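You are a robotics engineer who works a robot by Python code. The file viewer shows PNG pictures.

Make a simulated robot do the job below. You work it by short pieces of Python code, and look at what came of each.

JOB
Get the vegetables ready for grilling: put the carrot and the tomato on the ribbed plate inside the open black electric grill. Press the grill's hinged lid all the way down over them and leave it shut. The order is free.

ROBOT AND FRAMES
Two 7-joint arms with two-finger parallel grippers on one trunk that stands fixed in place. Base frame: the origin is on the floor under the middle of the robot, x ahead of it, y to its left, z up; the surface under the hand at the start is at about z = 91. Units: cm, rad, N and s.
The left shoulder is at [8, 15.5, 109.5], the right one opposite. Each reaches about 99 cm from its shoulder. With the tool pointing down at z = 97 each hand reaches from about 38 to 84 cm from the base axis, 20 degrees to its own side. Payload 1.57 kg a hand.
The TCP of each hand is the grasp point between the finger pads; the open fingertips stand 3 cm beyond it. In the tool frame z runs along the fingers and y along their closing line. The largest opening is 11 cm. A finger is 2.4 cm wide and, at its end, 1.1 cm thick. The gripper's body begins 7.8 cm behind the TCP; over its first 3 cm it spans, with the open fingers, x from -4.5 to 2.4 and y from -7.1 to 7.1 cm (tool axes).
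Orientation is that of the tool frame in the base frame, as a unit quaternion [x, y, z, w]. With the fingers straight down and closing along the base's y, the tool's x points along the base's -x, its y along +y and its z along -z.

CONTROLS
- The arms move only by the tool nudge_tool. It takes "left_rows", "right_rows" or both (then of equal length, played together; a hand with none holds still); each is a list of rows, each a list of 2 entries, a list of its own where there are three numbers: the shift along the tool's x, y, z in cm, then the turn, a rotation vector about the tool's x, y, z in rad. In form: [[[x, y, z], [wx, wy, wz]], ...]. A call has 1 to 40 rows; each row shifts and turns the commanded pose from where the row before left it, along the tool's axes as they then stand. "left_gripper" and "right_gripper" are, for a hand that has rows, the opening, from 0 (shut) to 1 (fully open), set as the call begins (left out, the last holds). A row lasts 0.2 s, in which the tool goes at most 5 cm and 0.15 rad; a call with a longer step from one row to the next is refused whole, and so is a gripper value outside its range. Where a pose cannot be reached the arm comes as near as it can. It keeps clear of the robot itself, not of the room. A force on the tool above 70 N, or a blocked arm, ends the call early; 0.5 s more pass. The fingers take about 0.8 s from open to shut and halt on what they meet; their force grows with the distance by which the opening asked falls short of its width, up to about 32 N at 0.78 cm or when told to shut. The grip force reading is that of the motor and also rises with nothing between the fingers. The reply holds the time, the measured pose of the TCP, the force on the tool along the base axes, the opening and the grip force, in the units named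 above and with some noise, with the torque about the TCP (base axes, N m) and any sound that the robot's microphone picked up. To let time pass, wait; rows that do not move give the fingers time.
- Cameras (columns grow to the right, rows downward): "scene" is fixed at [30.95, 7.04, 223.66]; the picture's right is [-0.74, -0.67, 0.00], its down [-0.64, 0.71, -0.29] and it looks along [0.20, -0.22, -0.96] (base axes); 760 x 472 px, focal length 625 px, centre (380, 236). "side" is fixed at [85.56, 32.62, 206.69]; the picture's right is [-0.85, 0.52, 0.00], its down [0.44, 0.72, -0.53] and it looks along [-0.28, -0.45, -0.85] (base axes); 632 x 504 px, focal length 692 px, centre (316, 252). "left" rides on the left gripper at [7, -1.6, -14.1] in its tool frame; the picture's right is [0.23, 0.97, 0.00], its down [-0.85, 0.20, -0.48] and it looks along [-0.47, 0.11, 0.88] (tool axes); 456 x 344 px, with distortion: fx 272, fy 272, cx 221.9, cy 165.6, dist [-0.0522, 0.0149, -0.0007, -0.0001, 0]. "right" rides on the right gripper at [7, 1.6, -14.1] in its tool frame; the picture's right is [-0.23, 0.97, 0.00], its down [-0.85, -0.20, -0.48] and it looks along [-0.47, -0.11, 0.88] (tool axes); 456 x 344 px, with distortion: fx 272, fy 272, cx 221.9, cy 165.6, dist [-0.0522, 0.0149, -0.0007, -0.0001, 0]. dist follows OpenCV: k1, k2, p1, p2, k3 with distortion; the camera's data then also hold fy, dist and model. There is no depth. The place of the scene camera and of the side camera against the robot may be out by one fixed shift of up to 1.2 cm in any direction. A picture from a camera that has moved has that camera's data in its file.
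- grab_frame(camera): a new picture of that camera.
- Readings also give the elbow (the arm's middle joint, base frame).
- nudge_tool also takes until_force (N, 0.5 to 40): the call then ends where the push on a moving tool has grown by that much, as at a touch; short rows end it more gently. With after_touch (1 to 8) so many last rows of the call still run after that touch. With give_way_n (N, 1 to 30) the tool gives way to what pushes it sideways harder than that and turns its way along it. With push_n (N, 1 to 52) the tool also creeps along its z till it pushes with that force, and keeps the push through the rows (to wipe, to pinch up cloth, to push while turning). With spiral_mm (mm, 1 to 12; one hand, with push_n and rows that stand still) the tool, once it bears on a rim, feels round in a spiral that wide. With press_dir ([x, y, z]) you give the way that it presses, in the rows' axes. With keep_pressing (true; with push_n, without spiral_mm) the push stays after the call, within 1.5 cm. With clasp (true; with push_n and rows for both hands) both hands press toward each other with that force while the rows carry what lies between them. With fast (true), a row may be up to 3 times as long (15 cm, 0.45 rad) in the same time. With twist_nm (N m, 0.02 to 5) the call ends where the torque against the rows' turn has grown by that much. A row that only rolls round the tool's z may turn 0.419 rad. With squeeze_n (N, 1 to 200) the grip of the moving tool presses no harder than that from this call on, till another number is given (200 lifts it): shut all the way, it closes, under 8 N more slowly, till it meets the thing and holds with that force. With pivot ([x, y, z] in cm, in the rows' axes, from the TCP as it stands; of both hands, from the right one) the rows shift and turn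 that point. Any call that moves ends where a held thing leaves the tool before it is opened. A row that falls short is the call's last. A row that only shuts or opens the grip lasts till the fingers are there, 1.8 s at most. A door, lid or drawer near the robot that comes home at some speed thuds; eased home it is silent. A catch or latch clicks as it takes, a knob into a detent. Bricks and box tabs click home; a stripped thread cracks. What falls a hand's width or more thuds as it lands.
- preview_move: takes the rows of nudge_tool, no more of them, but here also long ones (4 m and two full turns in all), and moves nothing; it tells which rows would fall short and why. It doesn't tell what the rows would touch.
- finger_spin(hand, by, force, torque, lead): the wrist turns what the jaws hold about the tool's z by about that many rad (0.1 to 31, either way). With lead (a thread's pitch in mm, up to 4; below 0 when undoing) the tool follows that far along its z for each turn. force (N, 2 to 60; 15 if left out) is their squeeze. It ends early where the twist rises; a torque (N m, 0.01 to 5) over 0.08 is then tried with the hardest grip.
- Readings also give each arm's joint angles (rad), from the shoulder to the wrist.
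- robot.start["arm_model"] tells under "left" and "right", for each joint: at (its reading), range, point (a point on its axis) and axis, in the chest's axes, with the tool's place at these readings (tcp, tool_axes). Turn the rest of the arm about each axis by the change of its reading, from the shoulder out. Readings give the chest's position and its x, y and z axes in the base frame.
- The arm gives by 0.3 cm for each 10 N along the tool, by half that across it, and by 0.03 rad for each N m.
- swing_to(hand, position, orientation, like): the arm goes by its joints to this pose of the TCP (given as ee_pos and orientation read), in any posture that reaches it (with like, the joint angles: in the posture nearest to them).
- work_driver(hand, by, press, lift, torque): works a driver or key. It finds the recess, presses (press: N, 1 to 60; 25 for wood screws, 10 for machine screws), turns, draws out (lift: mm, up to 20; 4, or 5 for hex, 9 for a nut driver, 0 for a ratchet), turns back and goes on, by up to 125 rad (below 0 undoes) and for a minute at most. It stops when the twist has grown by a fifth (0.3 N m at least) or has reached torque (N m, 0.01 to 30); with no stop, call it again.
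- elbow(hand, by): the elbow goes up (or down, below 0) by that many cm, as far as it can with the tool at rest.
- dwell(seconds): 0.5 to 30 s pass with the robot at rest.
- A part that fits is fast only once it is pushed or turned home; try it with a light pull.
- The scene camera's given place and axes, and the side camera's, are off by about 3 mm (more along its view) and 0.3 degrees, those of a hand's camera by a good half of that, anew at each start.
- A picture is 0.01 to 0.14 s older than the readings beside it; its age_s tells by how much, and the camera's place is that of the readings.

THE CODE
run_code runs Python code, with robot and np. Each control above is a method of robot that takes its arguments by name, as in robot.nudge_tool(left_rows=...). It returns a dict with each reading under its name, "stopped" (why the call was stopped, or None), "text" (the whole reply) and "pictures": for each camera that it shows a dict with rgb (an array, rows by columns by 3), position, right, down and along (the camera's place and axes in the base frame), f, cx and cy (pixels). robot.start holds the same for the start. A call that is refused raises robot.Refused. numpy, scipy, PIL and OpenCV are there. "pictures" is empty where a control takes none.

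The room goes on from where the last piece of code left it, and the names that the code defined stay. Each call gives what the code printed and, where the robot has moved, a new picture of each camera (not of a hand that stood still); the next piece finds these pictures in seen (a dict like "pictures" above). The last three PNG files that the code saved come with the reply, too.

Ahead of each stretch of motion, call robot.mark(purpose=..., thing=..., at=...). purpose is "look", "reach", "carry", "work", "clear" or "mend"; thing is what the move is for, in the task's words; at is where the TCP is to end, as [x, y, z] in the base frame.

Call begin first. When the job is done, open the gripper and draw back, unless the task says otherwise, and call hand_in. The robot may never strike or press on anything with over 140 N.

Request:
begin()

```text
The code runs in /workdir/runs/start0.
time: 0.0
left_ee_pos: [49.56, 15.53, 134.0]
left_orientation: [0.0, 1.0, 0.001, -0.001]
left_ft_force: [-0.7, -0.2, -1.2]
left_ft_torque: [-0.01, -0.02, 0.01]
left_gripper_width: 10.99
left_grasp_force: 0.1
left_joint angles: [-0.19, 0.112, -0.003, 1.285, -0.161, 1.772, 0.157]
left_elbow: [16.25, 20.42, 147.76]
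right_ee_pos: [49.46, -15.53, 133.99]
right_orientation: [0.0, 1.0, 0.0, 0.0]
right_ft_force: [-0.2, -0.6, 0.6]
right_ft_torque: [-0.01, -0.01, -0.01]
right_gripper_width: 10.99
right_grasp_force: 0.1
right_joint angles: [-0.258, 0.113, -0.082, 1.285, -0.152, 1.77, 0.148]
right_elbow: [15.99, -20.04, 147.52]
chest position: [8.32, 0.04, 109.46]
chest axes: [[1.0, 0.0, -0.0026], [0.0, 1.0, 0.0], [0.0026, 0.0, 1.0]]
at 0 s; pictures: scene, right, left, side
```

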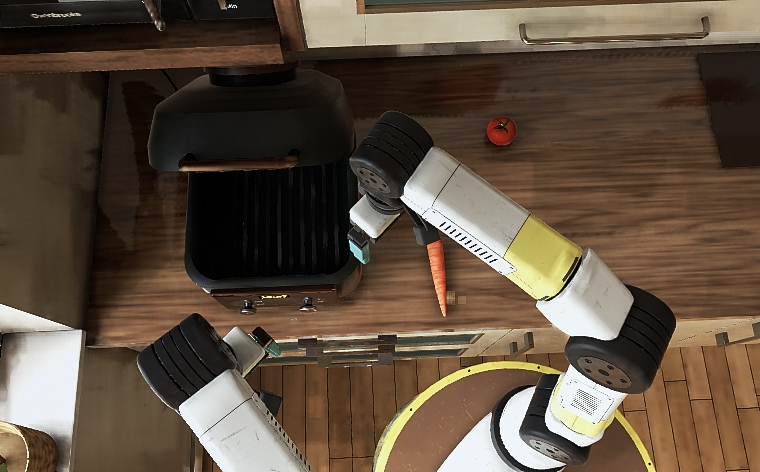

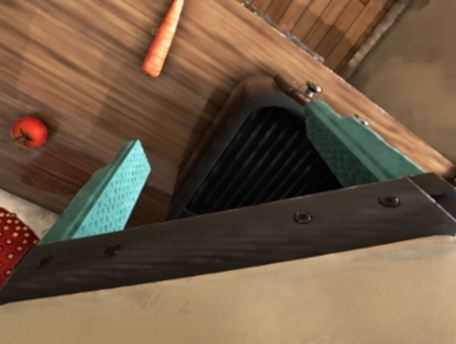

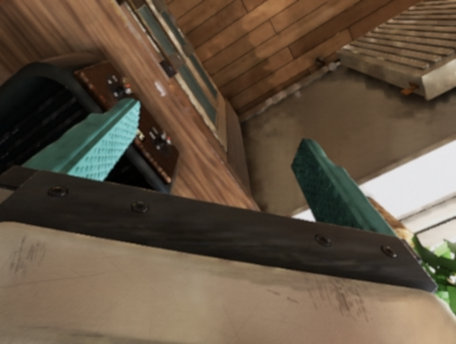

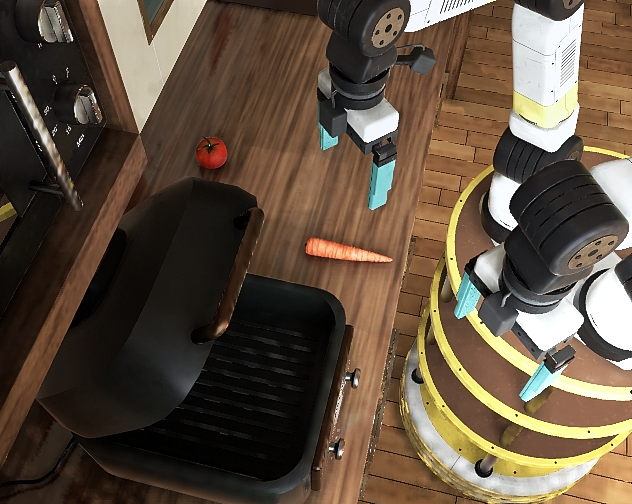

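```python
from PIL import Image
import cv2
S=robot.start
print(S.keys())
for k,p in S['pictures'].items():
    print(k,{a:(b if a!='rgb' else b.shape) for a,b in p.items()})
print(S['arm_model'])
def save(img,name,box=None,s=2,gamma=1.0):
    a=img
    if box: a=a[box[1]:box[3],box[0]:box[2]]
    a=(255*(a/255.)**gamma).astype(np.uint8)
    Image.fromarray(a).resize((int(a.shape[1]*s),int(a.shape[0]*s)),Image.BICUBIC).save(name)
P0=S['pictures']
save(P0['scene']['rgb'],'a.png',(120,30,540,350),3,0.55)
save(P0['side']['rgb'],'b.png',(0,110,430,504),3,0.55)
```

```text
dict_keys(['stopped', 'text', 'time', 'left_ee_pos', 'left_orientation', 'left_ft_force', 'left_ft_torque', 'left_gripper_width', 'left_grasp_force', 'left_joint angles', 'left_elbow', 'right_ee_pos', 'right_orientation', 'right_ft_force', 'right_ft_torque', 'right_gripper_width', 'right_grasp_force', 'right_joint angles', 'right_elbow', 'chest position', 'chest axes', 'pictures', 'arm_model'])
scene {'position': array([ 30.95,   7.04, 223.66]), 'right': array([-0.7387, -0.674 ,  0.    ]), 'down': array([-0.6445,  0.7064, -0.2927]), 'along': array([ 0.1973, -0.2162, -0.9562]), 'f': 625.4, 'cx': 380.0, 'cy': 236.0, 'age_s': 0.098, 'rgb': (472, 760, 3)}
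right {'position': array([ 42.47, -13.71, 148.21]), 'right': array([ 2.265e-01,  9.740e-01, -8.000e-04]), 'down': array([ 0.8561, -0.1987,  0.4771]), 'along': array([ 0.4646, -0.1088, -0.8789]), 'f': 272.0, 'cx': 221.9, 'cy': 165.6, 'fy': 272.0, 'dist': array([-0.0522,  0.0149, -0.0007, -0.0001,  0.    ]), 'model': 'radial', 'age_s': 0.036, 'rgb': (344, 456, 3)}
left {'position': array([ 42.42,  13.82, 148.2 ]), 'right': array([-2.270e-01,  9.739e-01,  5.000e-04]), 'down': array([0.856 , 0.1993, 0.4769]), 'along': array([ 0.4643,  0.1086, -0.879 ]), 'f': 272.0, 'cx': 221.9, 'cy': 165.6, 'fy': 272.0, 'dist': array([-0.0522,  0.0149, -0.0007, -0.0001,  0.    ]), 'model': 'radial', 'age_s': 0.045, 'rgb': (344, 456, 3)}
side {'position': array([ 85.56,  32.62, 206.69]), 'right': array([-0.8544,  0.5197,  0.    ]), 'down': array([ 0.4401,  0.7235, -0.5319]), 'along': array([-0.2764, -0.4544, -0.8468]), 'f': 692.4, 'cx': 316.0, 'cy': 252.0, 'age_s': 0.06, 'rgb': (504, 632, 3)}
{'left': {'at': [-0.19076, 0.1124, -0.00349, 1.28439, -0.1604, 1.77081, 0.15725], 'range': [[-2.25147, 2.25147], [-1.46608, 2.05949], [-2.56563, 2.56563], [0.03491, 2.56563], [-2.86234, 2.86234], [-2.00713, 2.00713], [-3.00197, 3.00197]], 'point': [[-0.25, 13.11, -14.78], [-0.28, 15.5, 0.03], [0.98, 17.12, 11.62], [7.7, 20.11, 38.35], [17.8, 19.13, 44.33], [40.67, 15.5, 49.12], [40.7, 15.5, 42.12]], 'axis': [[-0.0026, 0.1593, 0.9872], [0.19, 0.9693, -0.1559], [-0.1076, -0.1373, -0.9847], [0.1866, 0.97, -0.1557], [-0.9671, 0.1535, -0.2026], [0.1567, 0.9877, 0.0007], [-0.0041, 0.0, 1.0]], 'slides': [False, False, False, False, False, False, False], 'tcp': [40.77, 15.5, 24.82], 'tool_axes': [[-1.0, 0.0001, -0.0041], [0.0001, 1.0, 0.0], [0.0041, 0.0, -1.0]]}, 'right': {'at': [-0.25848, 0.11275, -0.08203, 1.28439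, -0.15149, 1.76941, 0.14853], 'range': [[-2.25147, 2.25147], [-1.46608, 2.05949], [-2.56563, 2.56563], [0.03491, 2.56563], [-2.86234, 2.86234], [-2.00713, 2.00713], [-3.00197, 3.00197]], 'point': [[-0.25, -13.11, -14.78], [-0.28, -15.5, 0.03], [0.97, -17.03, 11.63], [7.65, -19.86, 38.39], [17.76, -18.93, 44.36], [40.67, -15.5, 49.12], [40.7, -15.5, 42.12]], 'axis': [[0.0026, 0.1593, -0.9872], [-0.2561, 0.9544, 0.1533], [0.1062, -0.1299, 0.9858], [-0.1765, 0.9732, 0.1473], [0.9687, 0.1452, 0.2014], [-0.1481, 0.989, -0.0006], [0.0041, 0.0, -1.0]], 'slides': [False, False, False, False, False, False, False], 'tcp': [40.77, -15.5, 24.82], 'tool_axes': [[-1.0, -0.0001, -0.0041], [-0.0001, 1.0, 0.0], [0.0041, 0.0, -1.0]]}}
at 0 s; pictures: a.png, b.png
```

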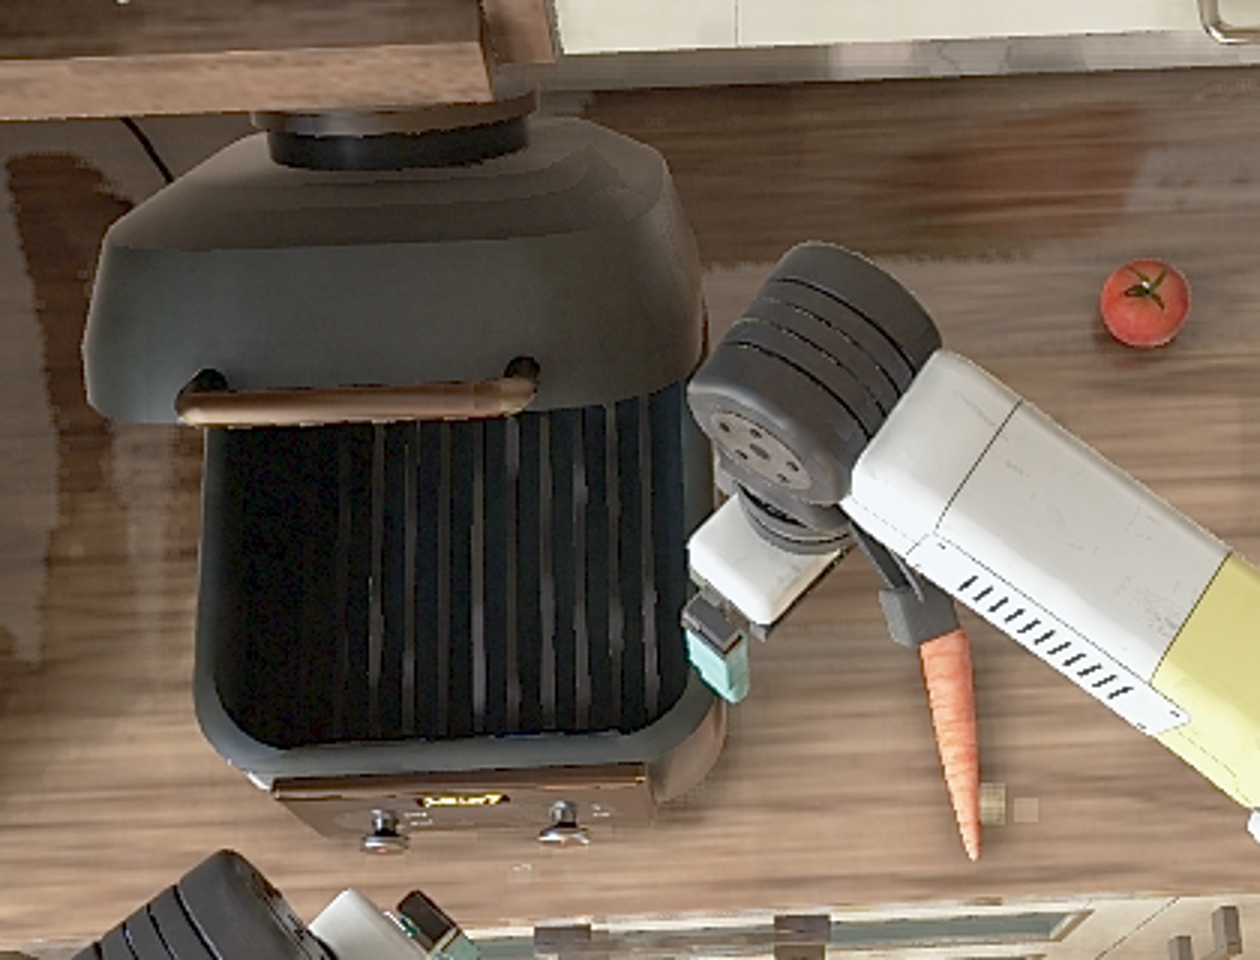

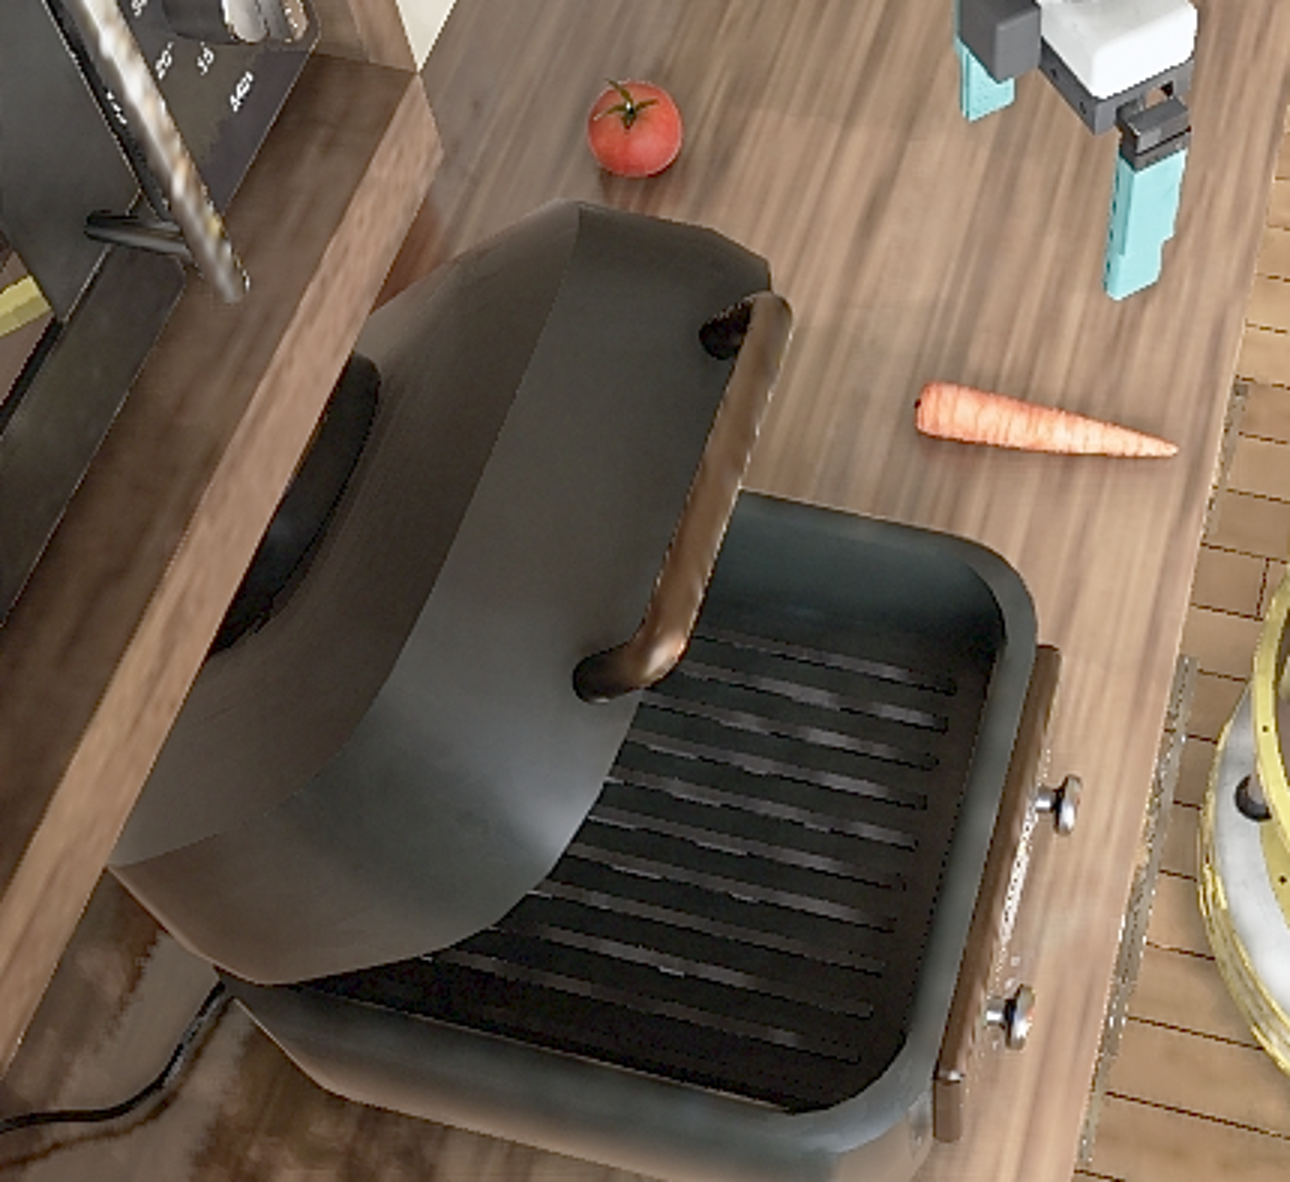

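```python
from scipy.spatial.transform import Rotation as R
np.set_printoptions(precision=2,suppress=True,linewidth=150)
def ray(p,uv):
    u,v=uv
    if 'dist' in p:
        K=np.array([[p['f'],0,p['cx']],[0,p.get('fy',p['f']),p['cy']],[0,0,1]])
        x,y=cv2.undistortPoints(np.array([[[u,v]]],float),K,np.array(p['dist']))[0,0]
    else:
        x=(u-p['cx'])/p['f']; y=(v-p['cy'])/p['f']
    d=np.array(p['along'])+x*np.array(p['right'])+y*np.array(p['down'])
    return np.array(p['position'],float),d/np.linalg.norm(d)
def proj(p,X):
    X=np.atleast_2d(np.array(X,float))-p['position']
    c=np.stack([X@p['right'],X@p['down'],X@p['along']],1)
    if 'dist' in p:
        K=np.array([[p['f'],0,p['cx']],[0,p.get('fy',p['f']),p['cy']],[0,0,1]])
        return cv2.projectPoints(c,np.zeros(3),np.zeros(3),K,np.array(p['dist']))[0][:,0]
    return np.stack([p['cx']+p['f']*c[:,0]/c[:,2],p['cy']+p['f']*c[:,1]/c[:,2]],1)
def tri(*obs):
    A=np.zeros((3,3));b=np.zeros(3);rs=[ray(p,uv) for p,uv in obs]
    for o,d in rs:
        M=np.eye(3)-np.outer(d,d);A+=M;b+=M@o
    X=np.linalg.solve(A,b)
    return X,np.array([np.linalg.norm(np.cross(X-o,d)) for o,d in rs])
def onz(p,uv,z):
    o,d=ray(p,uv);return o+d*(z-o[2])/d[2]
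sc,sd,rh,lh=P0['scene'],P0['side'],P0['right'],P0['left']
A=lambda x,y:(120+x/3,30+y/3)
B=lambda x,y:(x/3,110+y/3)
pts={'tomato':(A(1145,303),B(635,129)),'stem':(A(1147,286),B(631,105)),'ctip':(A(974,860),B(1178,451)),
'hbaseL':(A(209,381),B(592,680)),'hbaseR':(A(521,370),B(718,338)),
'hendL':(A(190,407),B(660,660)),'hendR':(A(520,397),B(772,310)),
'knobL':(A(384,842),B(1020,1017)),'knobR':(A(565,836),B(1068,803)),
'panelTL':(A(273,782),B(938,1076)),'panelTR':(A(643,765),B(1040,646)),
'finger':(A(735,700),B(1130,295))}
for k,(a,b) in pts.items(): print(k,*tri((sc,a),(sd,b)))
print('tom3',tri((sc,pts['tomato'][0]),(sd,pts['tomato'][1]),(rh,(29,132))))
save(rh['rgb'],'a.png',None,3,0.6);save(lh['rgb'],'b.png',None,3,0.6)
save(sd['rgb'],'c.png',(280,0,632,420),3,0.8)
```

```text
tomato [ 54.45 -60.29  93.48] [0.48 0.48]
stem [ 54.62 -59.77  96.7 ] [0.42 0.42]
ctip [ 36.18 -19.18  91.89] [0.45 0.45]
hbaseL [ 79.5   -2.78 135.31] [0.22 0.22]
hbaseR [ 68.11 -14.03 135.4 ] [0.27 0.27]
hendL [ 77.36  -0.77 138.44] [0.1 0.1]
hendR [ 66.16 -12.45 137.81] [0.35 0.35]
knobL [65.89  8.04 98.93] [0.35 0.35]
knobR [57.26 -0.5  98.83] [0.42 0.42]
panelTL [ 72.    10.03 105.88] [0.38 0.38]
panelTR [ 55.39  -6.78 105.44] [0.39 0.39]
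finger [ 49.4   -9.9  129.59] [0.59 0.59]
tom3 (array([ 54.24, -60.75,  92.65]), array([0.46, 0.64, 0.4 ]))
at 0 s; pictures: a.png, b.png, c.png
```

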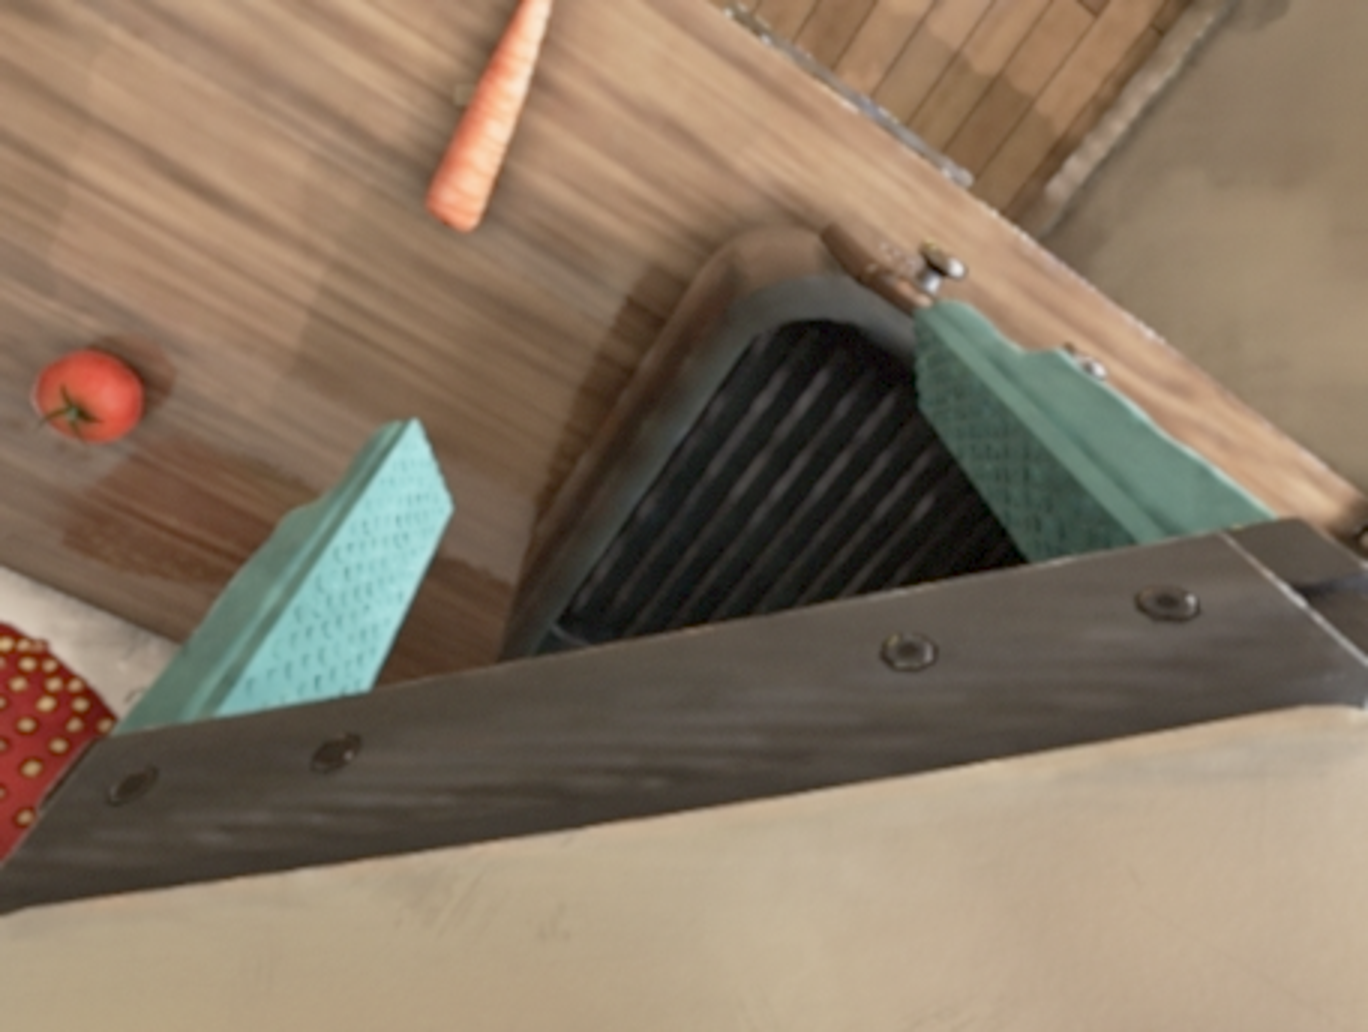

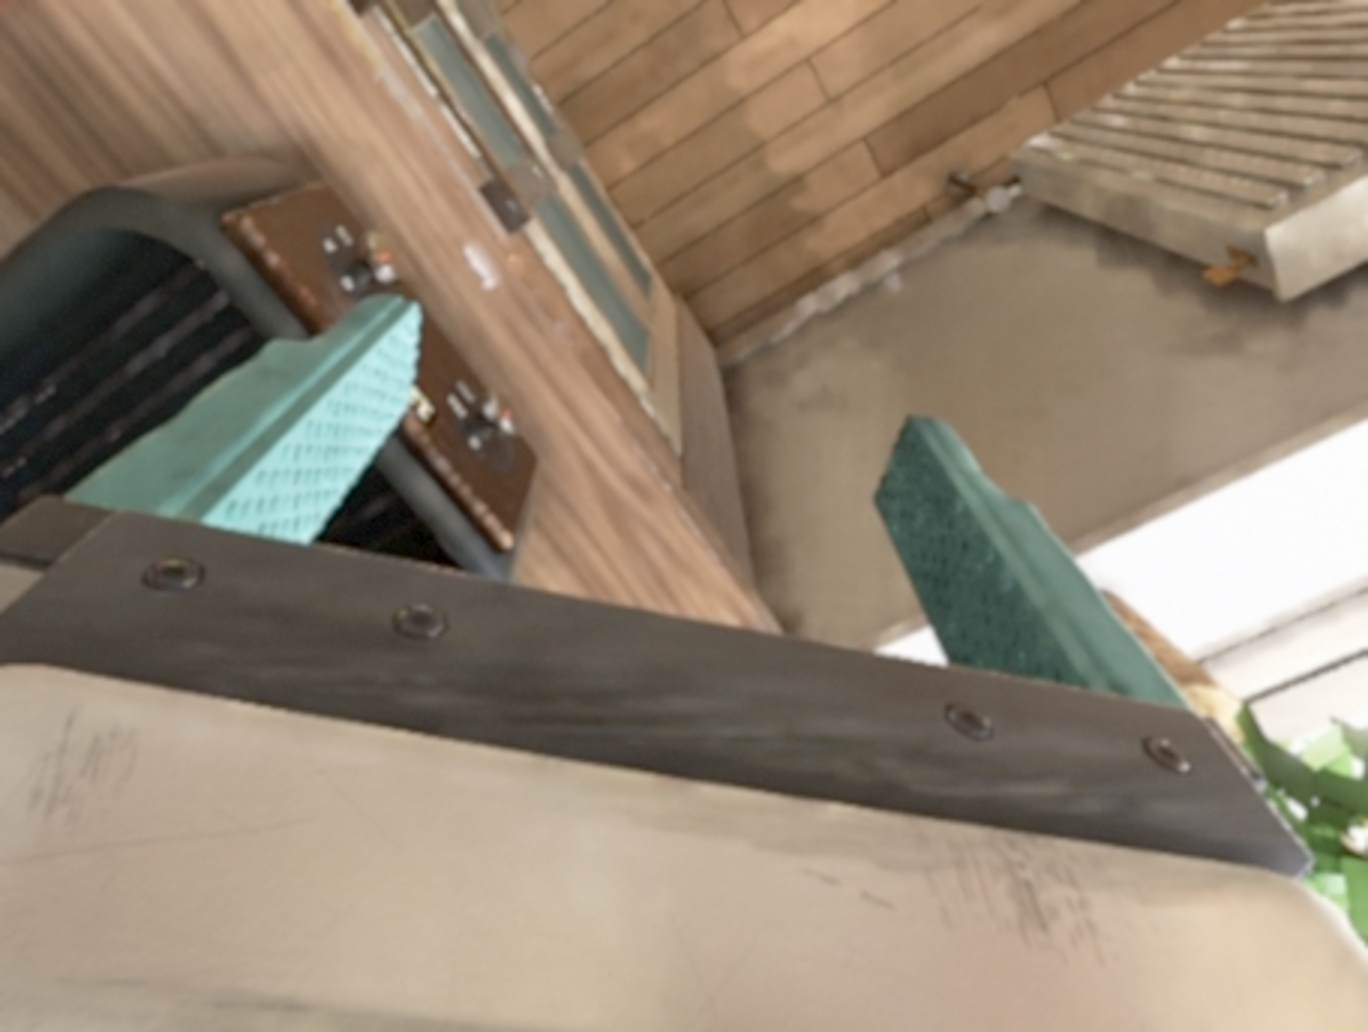

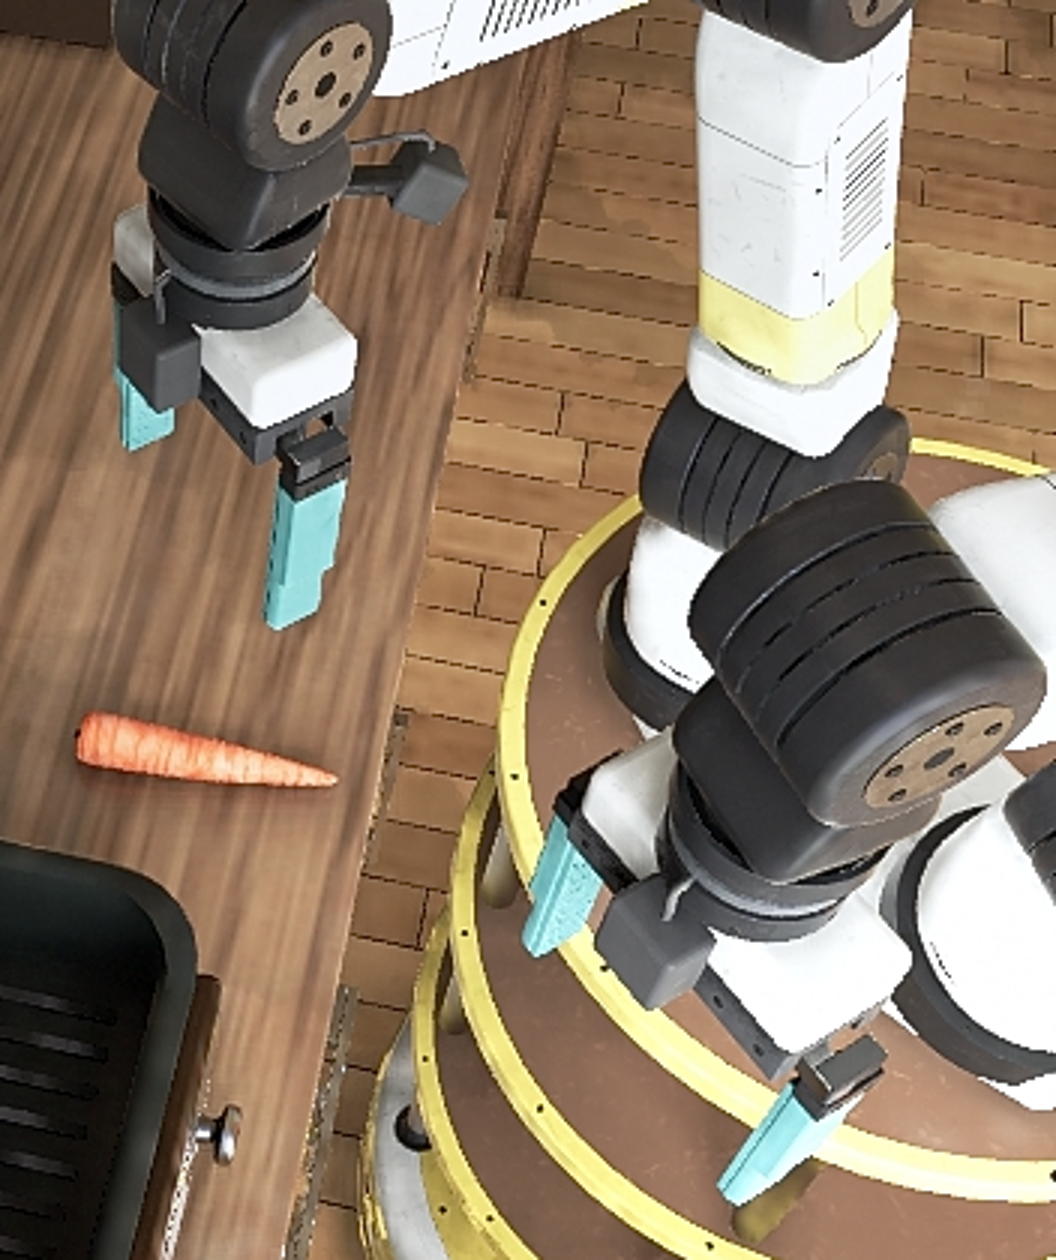

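```python
def avg(cam,n=6):
    ps=[robot.grab_frame(camera=cam)['pictures'][cam] for i in range(n)]
    p=dict(ps[-1]);p['rgb']=np.mean([q['rgb'].astype(float) for q in ps],0);return p
sc=avg('scene',3);sd=avg('side',3);rh=avg('right',3);lh=avg('left',3)
def draw(p,name,box,s,gamma,lines=(),points=(),off=np.zeros(3),grid=False):
    a=p['rgb'][box[1]:box[3],box[0]:box[2]]
    a=(255*(a/255.)**gamma).astype(np.uint8)
    a=cv2.resize(a,None,fx=s,fy=s,interpolation=cv2.INTER_CUBIC)
    T=lambda X:((proj(p,np.array(X)-off)+0.5-np.array(box[:2]))*s)
    for i,L in enumerate(lines):
        cv2.polylines(a,[np.round(T(L)).astype(np.int32)],False,[(255,0,0),(0,255,0),(255,255,0),(0,200,255),(255,0,255)][i%5],1,cv2.LINE_AA)
    for X in points:
        cv2.circle(a,tuple(np.round(T(X)[0]).astype(int).tolist()),3,(255,0,255),1)
    if name: Image.fromarray(a).save(name)
    return a
def fing(pos,q,w):
    Rm=R.from_quat(q).as_matrix();L=[]
    for sg in(1,-1):
        c=np.array([[1.2,sg*w/2,3],[1.2,sg*(w/2+1.1),3],[-1.2,sg*(w/2+1.1),3],[-1.2,sg*w/2,3],[1.2,sg*w/2,3]])
        L.append(np.array(pos)+c@Rm.T)
    return L
FL=fing(S['right_ee_pos'],S['right_orientation'],11)+fing(S['left_ee_pos'],S['left_orientation'],11)
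a=draw(sd,None,(300,110,420,230),6,0.8,FL);b=draw(sd,None,(440,290,560,410),6,0.8,FL)
Image.fromarray(np.hstack([a,b])).save('a.png')
a=draw(sc,None,(320,180,440,300),6,0.8,FL);b=draw(sc,None,(200,310,320,430),6,0.8,FL)
Image.fromarray(np.hstack([a,b])).save('b.png')
```

```text
at 0 s; pictures: a.png, b.png
```

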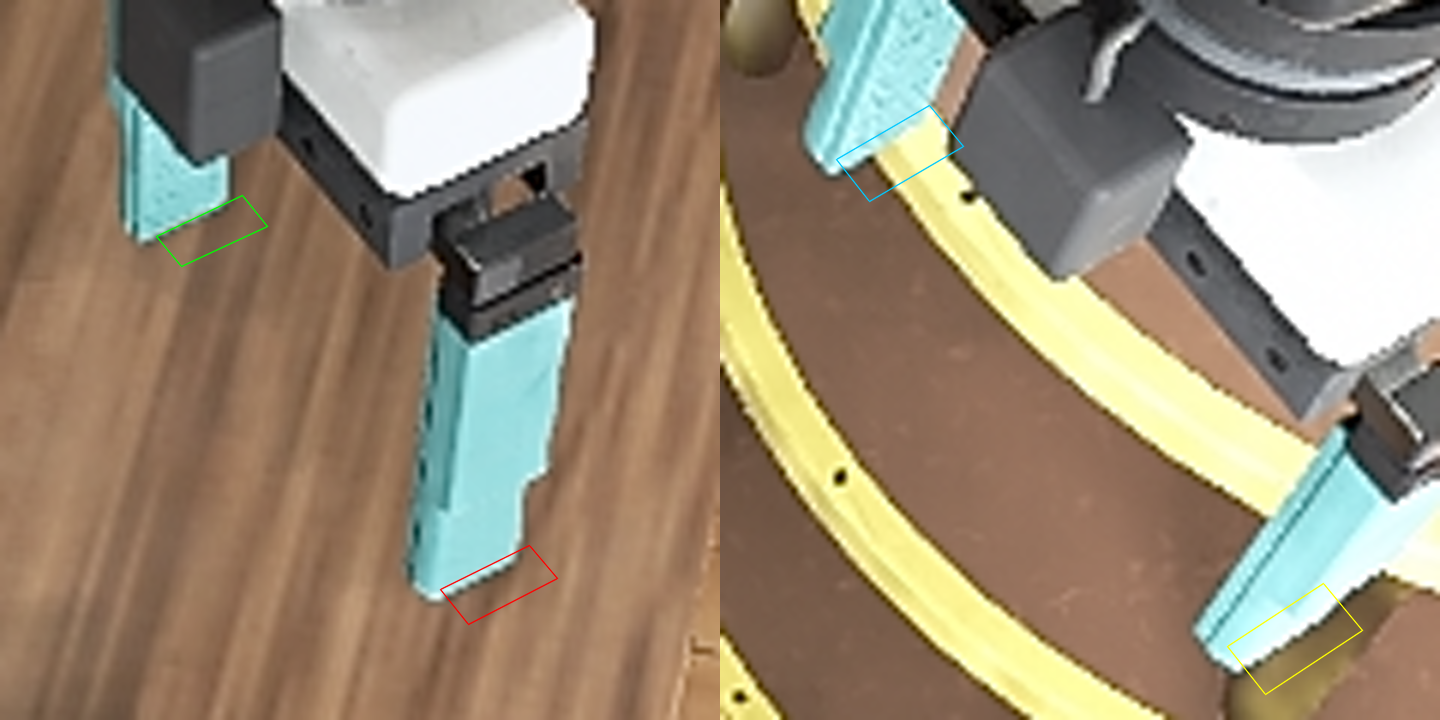

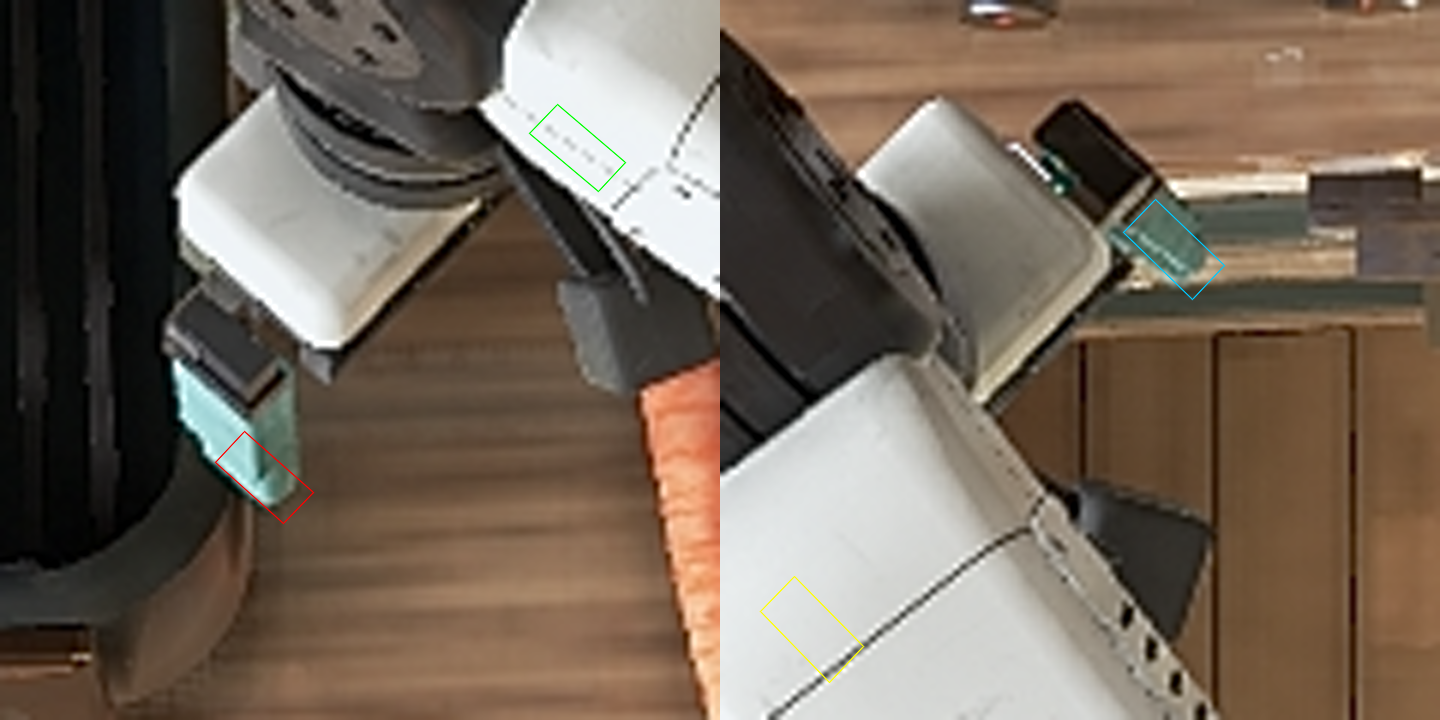

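```python
OFF={'scene':0.34*sc['right']+0.34*sc['down'],'side':0.75*sd['right']+0.52*sd['down']}
def fix(p,cam):
    p=dict(p);p['position']=P0[cam]['position']+OFF[cam];return p
sc=fix(sc,'scene');sd=fix(sd,'side')
A=lambda x,y:(120+x/3-.5,30+y/3-.5)
B=lambda x,y:(x/3-.5,110+y/3-.5)
H=lambda x,y:(x/3-.5,y/3-.5)
U=np.array([1,-1,0])/2**.5;V=np.array([1,1,0])/2**.5;Z=np.array([0,0,1.])
G=np.stack([U,V,Z])
pts={'tomato':(A(1145,303),B(635,129)),'stem':(A(1147,286),B(631,105)),'ctip':(A(974,860),B(1178,451)),
'hbaseL':(A(209,381),B(592,680)),'hbaseR':(A(521,370),B(718,338)),
'hendL':(A(190,407),B(660,660)),'hendR':(A(520,397),B(772,310)),
'knobL':(A(384,842),B(1020,1017)),'knobR':(A(565,836),B(1068,803)),
'panelTL':(A(273,782),B(938,1076)),'panelTR':(A(643,765),B(1040,646)),
'shelfcornerTop':(A(481,42),B(415,72)),'shelfcornerBot':(A(492,101),B(441,150))}
for k,(a,b) in pts.items():
    X,e=tri((sc,a),(sd,b));print(k,X,G@X,e)
for k,o in {'tomato':[(rh,H(89,396))],'stem':[(rh,H(73,413))],'knobR':[(rh,H(942,262)),(lh,H(378,257))],'knobL':[(lh,H(499,413))],'panelTR':[(lh,H(221,219))],'panelTL':[(lh,H(497,549))]}.items():
    X,e=tri((sc,pts[k][0]),(sd,pts[k][1]),*o);print('3:',k,X,G@X,e)
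X,e=tri((sd,B(920,407)),(rh,H(450,220)));print('chead',X,e)
draw(sd,'a.png',(40,260,380,504),4,0.45)
draw(sc,'b.png',(130,50,380,330),4,0.45)
draw(rh,'c.png',(140,60,380,240),5,0.45);
```

```text
tomato [ 54.08 -60.3   92.86] [80.88 -4.4  92.86] [0.2 0.2]
stem [ 54.24 -59.78  96.08] [80.63 -3.92 96.08] [0.14 0.14]
ctip [ 35.73 -19.03  91.22] [38.72 11.81 91.22] [0.15 0.15]
hbaseL [ 79.22  -2.58 134.69] [ 57.84  54.19 134.69] [0.09 0.09]
hbaseR [ 67.77 -13.88 134.81] [ 57.73  38.11 134.81] [0.03 0.03]
hendL [ 77.07  -0.55 137.84] [ 54.88  54.11 137.84] [0.21 0.21]
hendR [ 65.8  -12.29 137.24] [ 55.21  37.84 137.24] [0.04 0.04]
knobL [65.57  8.33 98.27] [40.47 52.26 98.27] [0.03 0.03]
knobR [56.91 -0.26 98.16] [40.42 40.06 98.16] [0.11 0.11]
panelTL [ 71.71  10.33 105.23] [ 43.4   58.01 105.23] [0.07 0.07]
panelTR [ 55.02  -6.57 104.78] [ 43.55  34.25 104.78] [0.09 0.09]
shelfcornerTop [ 75.04 -21.18 148.48] [ 68.04  38.08 148.48] [0. 0.]
shelfcornerBot [ 74.98 -20.95 144.13] [ 67.83  38.21 144.13] [0.11 0.11]
3: tomato [ 53.97 -60.51  92.55] [80.95 -4.63 92.55] [0.23 0.24 0.2 ]
3: stem [ 54.17 -59.98  95.66] [80.71 -4.11 95.66] [0.13 0.25 0.2 ]
3: knobR [56.74 -0.29 98.59] [40.32 39.91 98.59] [0.16 0.32 0.25 0.49]
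3: knobL [65.49  8.07 97.76] [40.61 52.01 97.76] [0.36 0.12 0.45]
3: panelTR [ 54.85  -6.77 104.72] [ 43.57  34.   104.72] [0.29 0.19 0.45]
3: panelTL [ 71.68  10.03 104.54] [ 43.59  57.77 104.54] [0.44 0.09 0.49]
chead [ 48.5  -30.22  91.87] [0.22 0.22]
at 0 s; pictures: a.png, b.png, c.png
```

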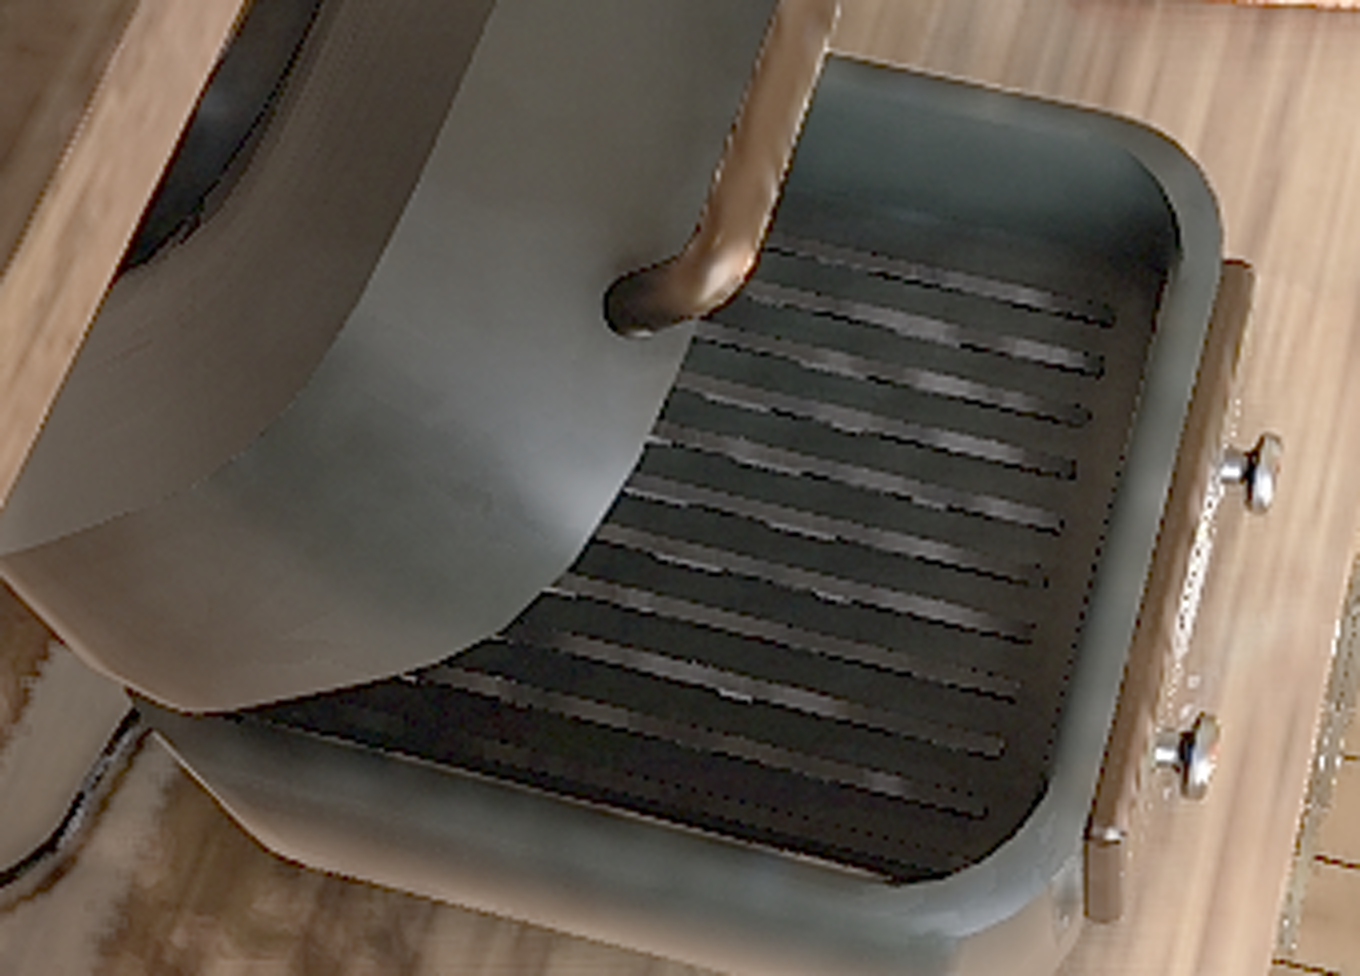

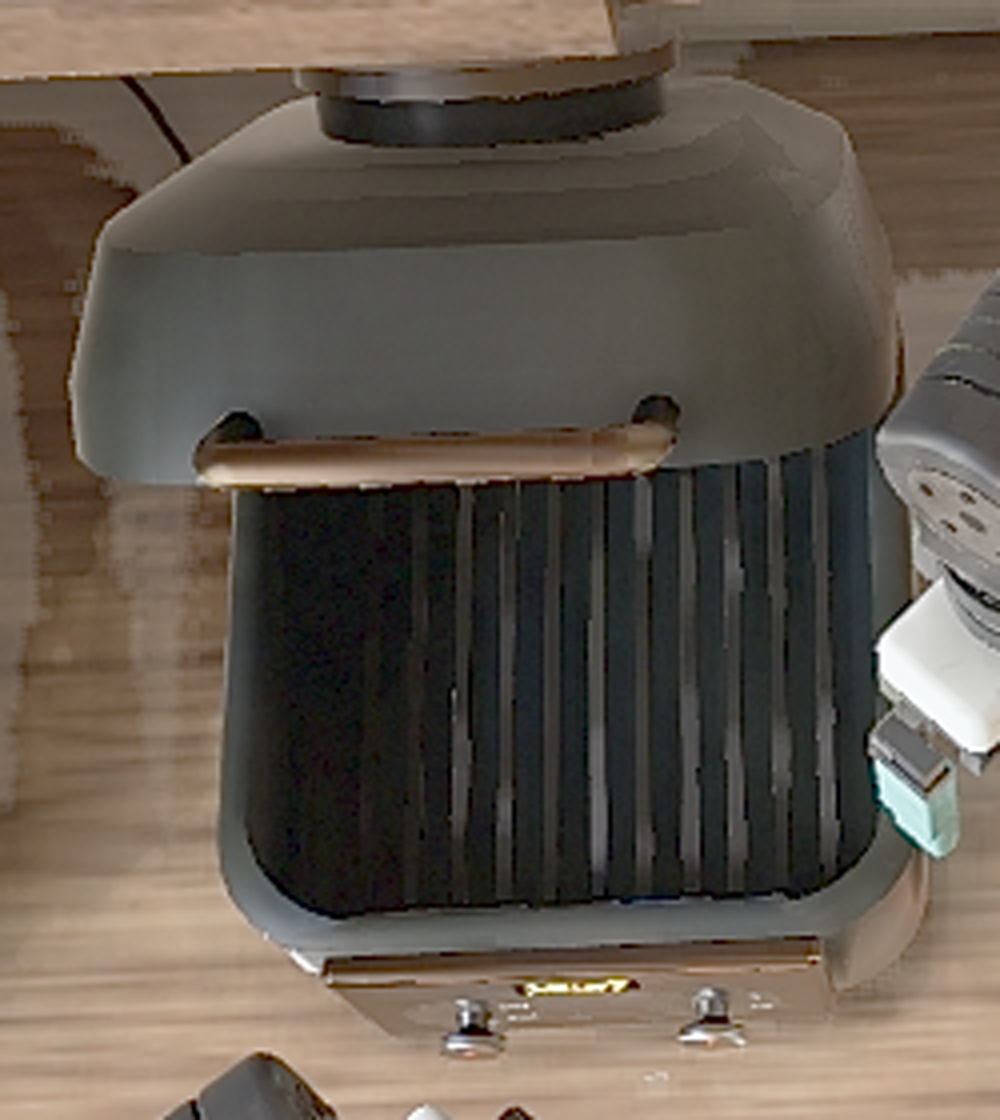

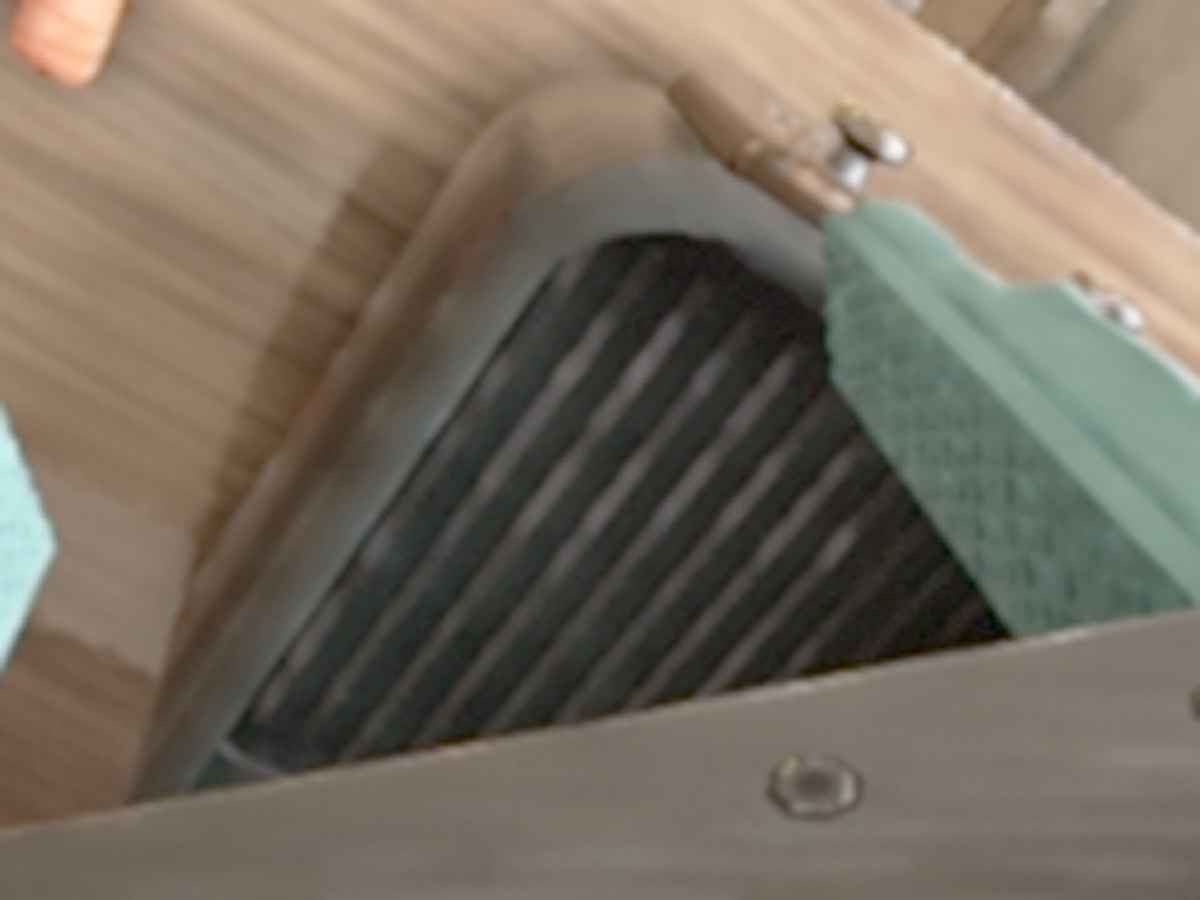

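```python
SA=lambda x,y:(40+x/4-.5,260+y/4-.5)
SB=lambda x,y:(130+x/4-.5,50+y/4-.5)
SC=lambda x,y:(140+x/5-.5,60+y/5-.5)
ribs_sd=[(1113,318),(1102,367),(1088,415),(1075,468),(1062,522),(1046,576),(1031,632),(1017,691),(1002,747),(985,810)]
ribs_sc=[(x,800) for x in (827,780,735,690,643,597,551,505,460,413,368)]
ribs_rh=[(375,548),(565,378),(655,345),(710,375),(770,370),(800,440),(835,470)]
for z in (96,98,100,102):
    print(z,'sd',np.array([(G@onz(sd,SA(*p),z))[1] for p in ribs_sd]),'u',(G@onz(sd,SA(*ribs_sd[3]),z))[0])
    print(z,'sc',np.array([(G@onz(sc,SB(*p),z))[1] for p in ribs_sc]))
    print(z,'rh',np.array([(G@onz(rh,SC(*p),z))[1] for p in ribs_rh]), G@onz(rh,SC(258,715),z))
def rect(p,z,ur=(35,90),vr=(22,70),s=12,gamma=0.45):
    us=np.arange(ur[1],ur[0],-1/s);vs=np.arange(vr[1],vr[0],-1/s)
    vv,uu=np.meshgrid(vs,us)
    X=uu.reshape(-1,1)*U+vv.reshape(-1,1)*V+z*Z
    m=proj(p,X).reshape(len(us),len(vs),2).astype(np.float32)
    a=cv2.remap((255*(p['rgb']/255.)**gamma).astype(np.uint8),m[...,0],m[...,1],cv2.INTER_CUBIC)
    for u in range(ur[0],ur[1]):
        if u%5==0:
            y=int((ur[1]-u)*s);cv2.putText(a,str(u),(0,y),0,0.4,(255,255,0))
            for v in range(vr[0],vr[1]):
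                if v%5==0: cv2.circle(a,(int((vr[1]-v)*s),y),1,(255,255,0),-1)
    for v in range(vr[0],vr[1]):
        if v%5==0: cv2.putText(a,str(v),(int((vr[1]-v)*s),10),0,0.4,(255,255,0))
    return a
Image.fromarray(np.vstack([np.hstack([rect(sc,106),rect(sd,106)]),np.hstack([rect(rh,106),rect(lh,106)])])).save('a.png')
```

```text
96 sd [33.79 36.15 38.45 40.92 43.37 45.8  48.26 50.76 53.11 55.68] u 48.39990834569146
96 sc [34.15 36.64 39.02 41.4  43.89 46.33 48.76 51.19 53.58 56.06 58.44]
96 rh [34.36 36.85 39.14 41.86 43.82 46.92 49.11] [76.08 34.35 96.  ]
98 sd [34.69 37.01 39.28 41.7  44.11 46.49 48.9  51.36 53.66 56.19] u 48.186191431792864
98 sc [34.03 36.48 38.83 41.17 43.62 46.01 48.41 50.81 53.15 55.6  57.94]
98 rh [33.83 36.22 38.42 41.03 42.93 45.9  48.01] [74.69 33.81 98.  ]
100 sd [35.6  37.88 40.1  42.47 44.84 47.18 49.54 51.96 54.22 56.7 ] u 47.97247451789428
100 sc [33.91 36.32 38.63 40.94 43.35 45.7  48.06 50.42 52.73 55.14 57.44]
100 rh [33.29 35.59 37.7  40.21 42.03 44.88 46.9 ] [ 73.3   33.28 100.  ]
102 sd [36.51 38.74 40.92 43.25 45.57 47.87 50.19 52.56 54.77 57.21] u 47.75875760399569
102 sc [33.8  36.17 38.43 40.7  43.07 45.39 47.71 50.03 52.3  54.67 56.94]
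102 rh [32.75 34.96 36.98 39.38 41.13 43.86 45.8 ] [ 71.9   32.74 102.  ]
at 0 s; pictures: a.png
```

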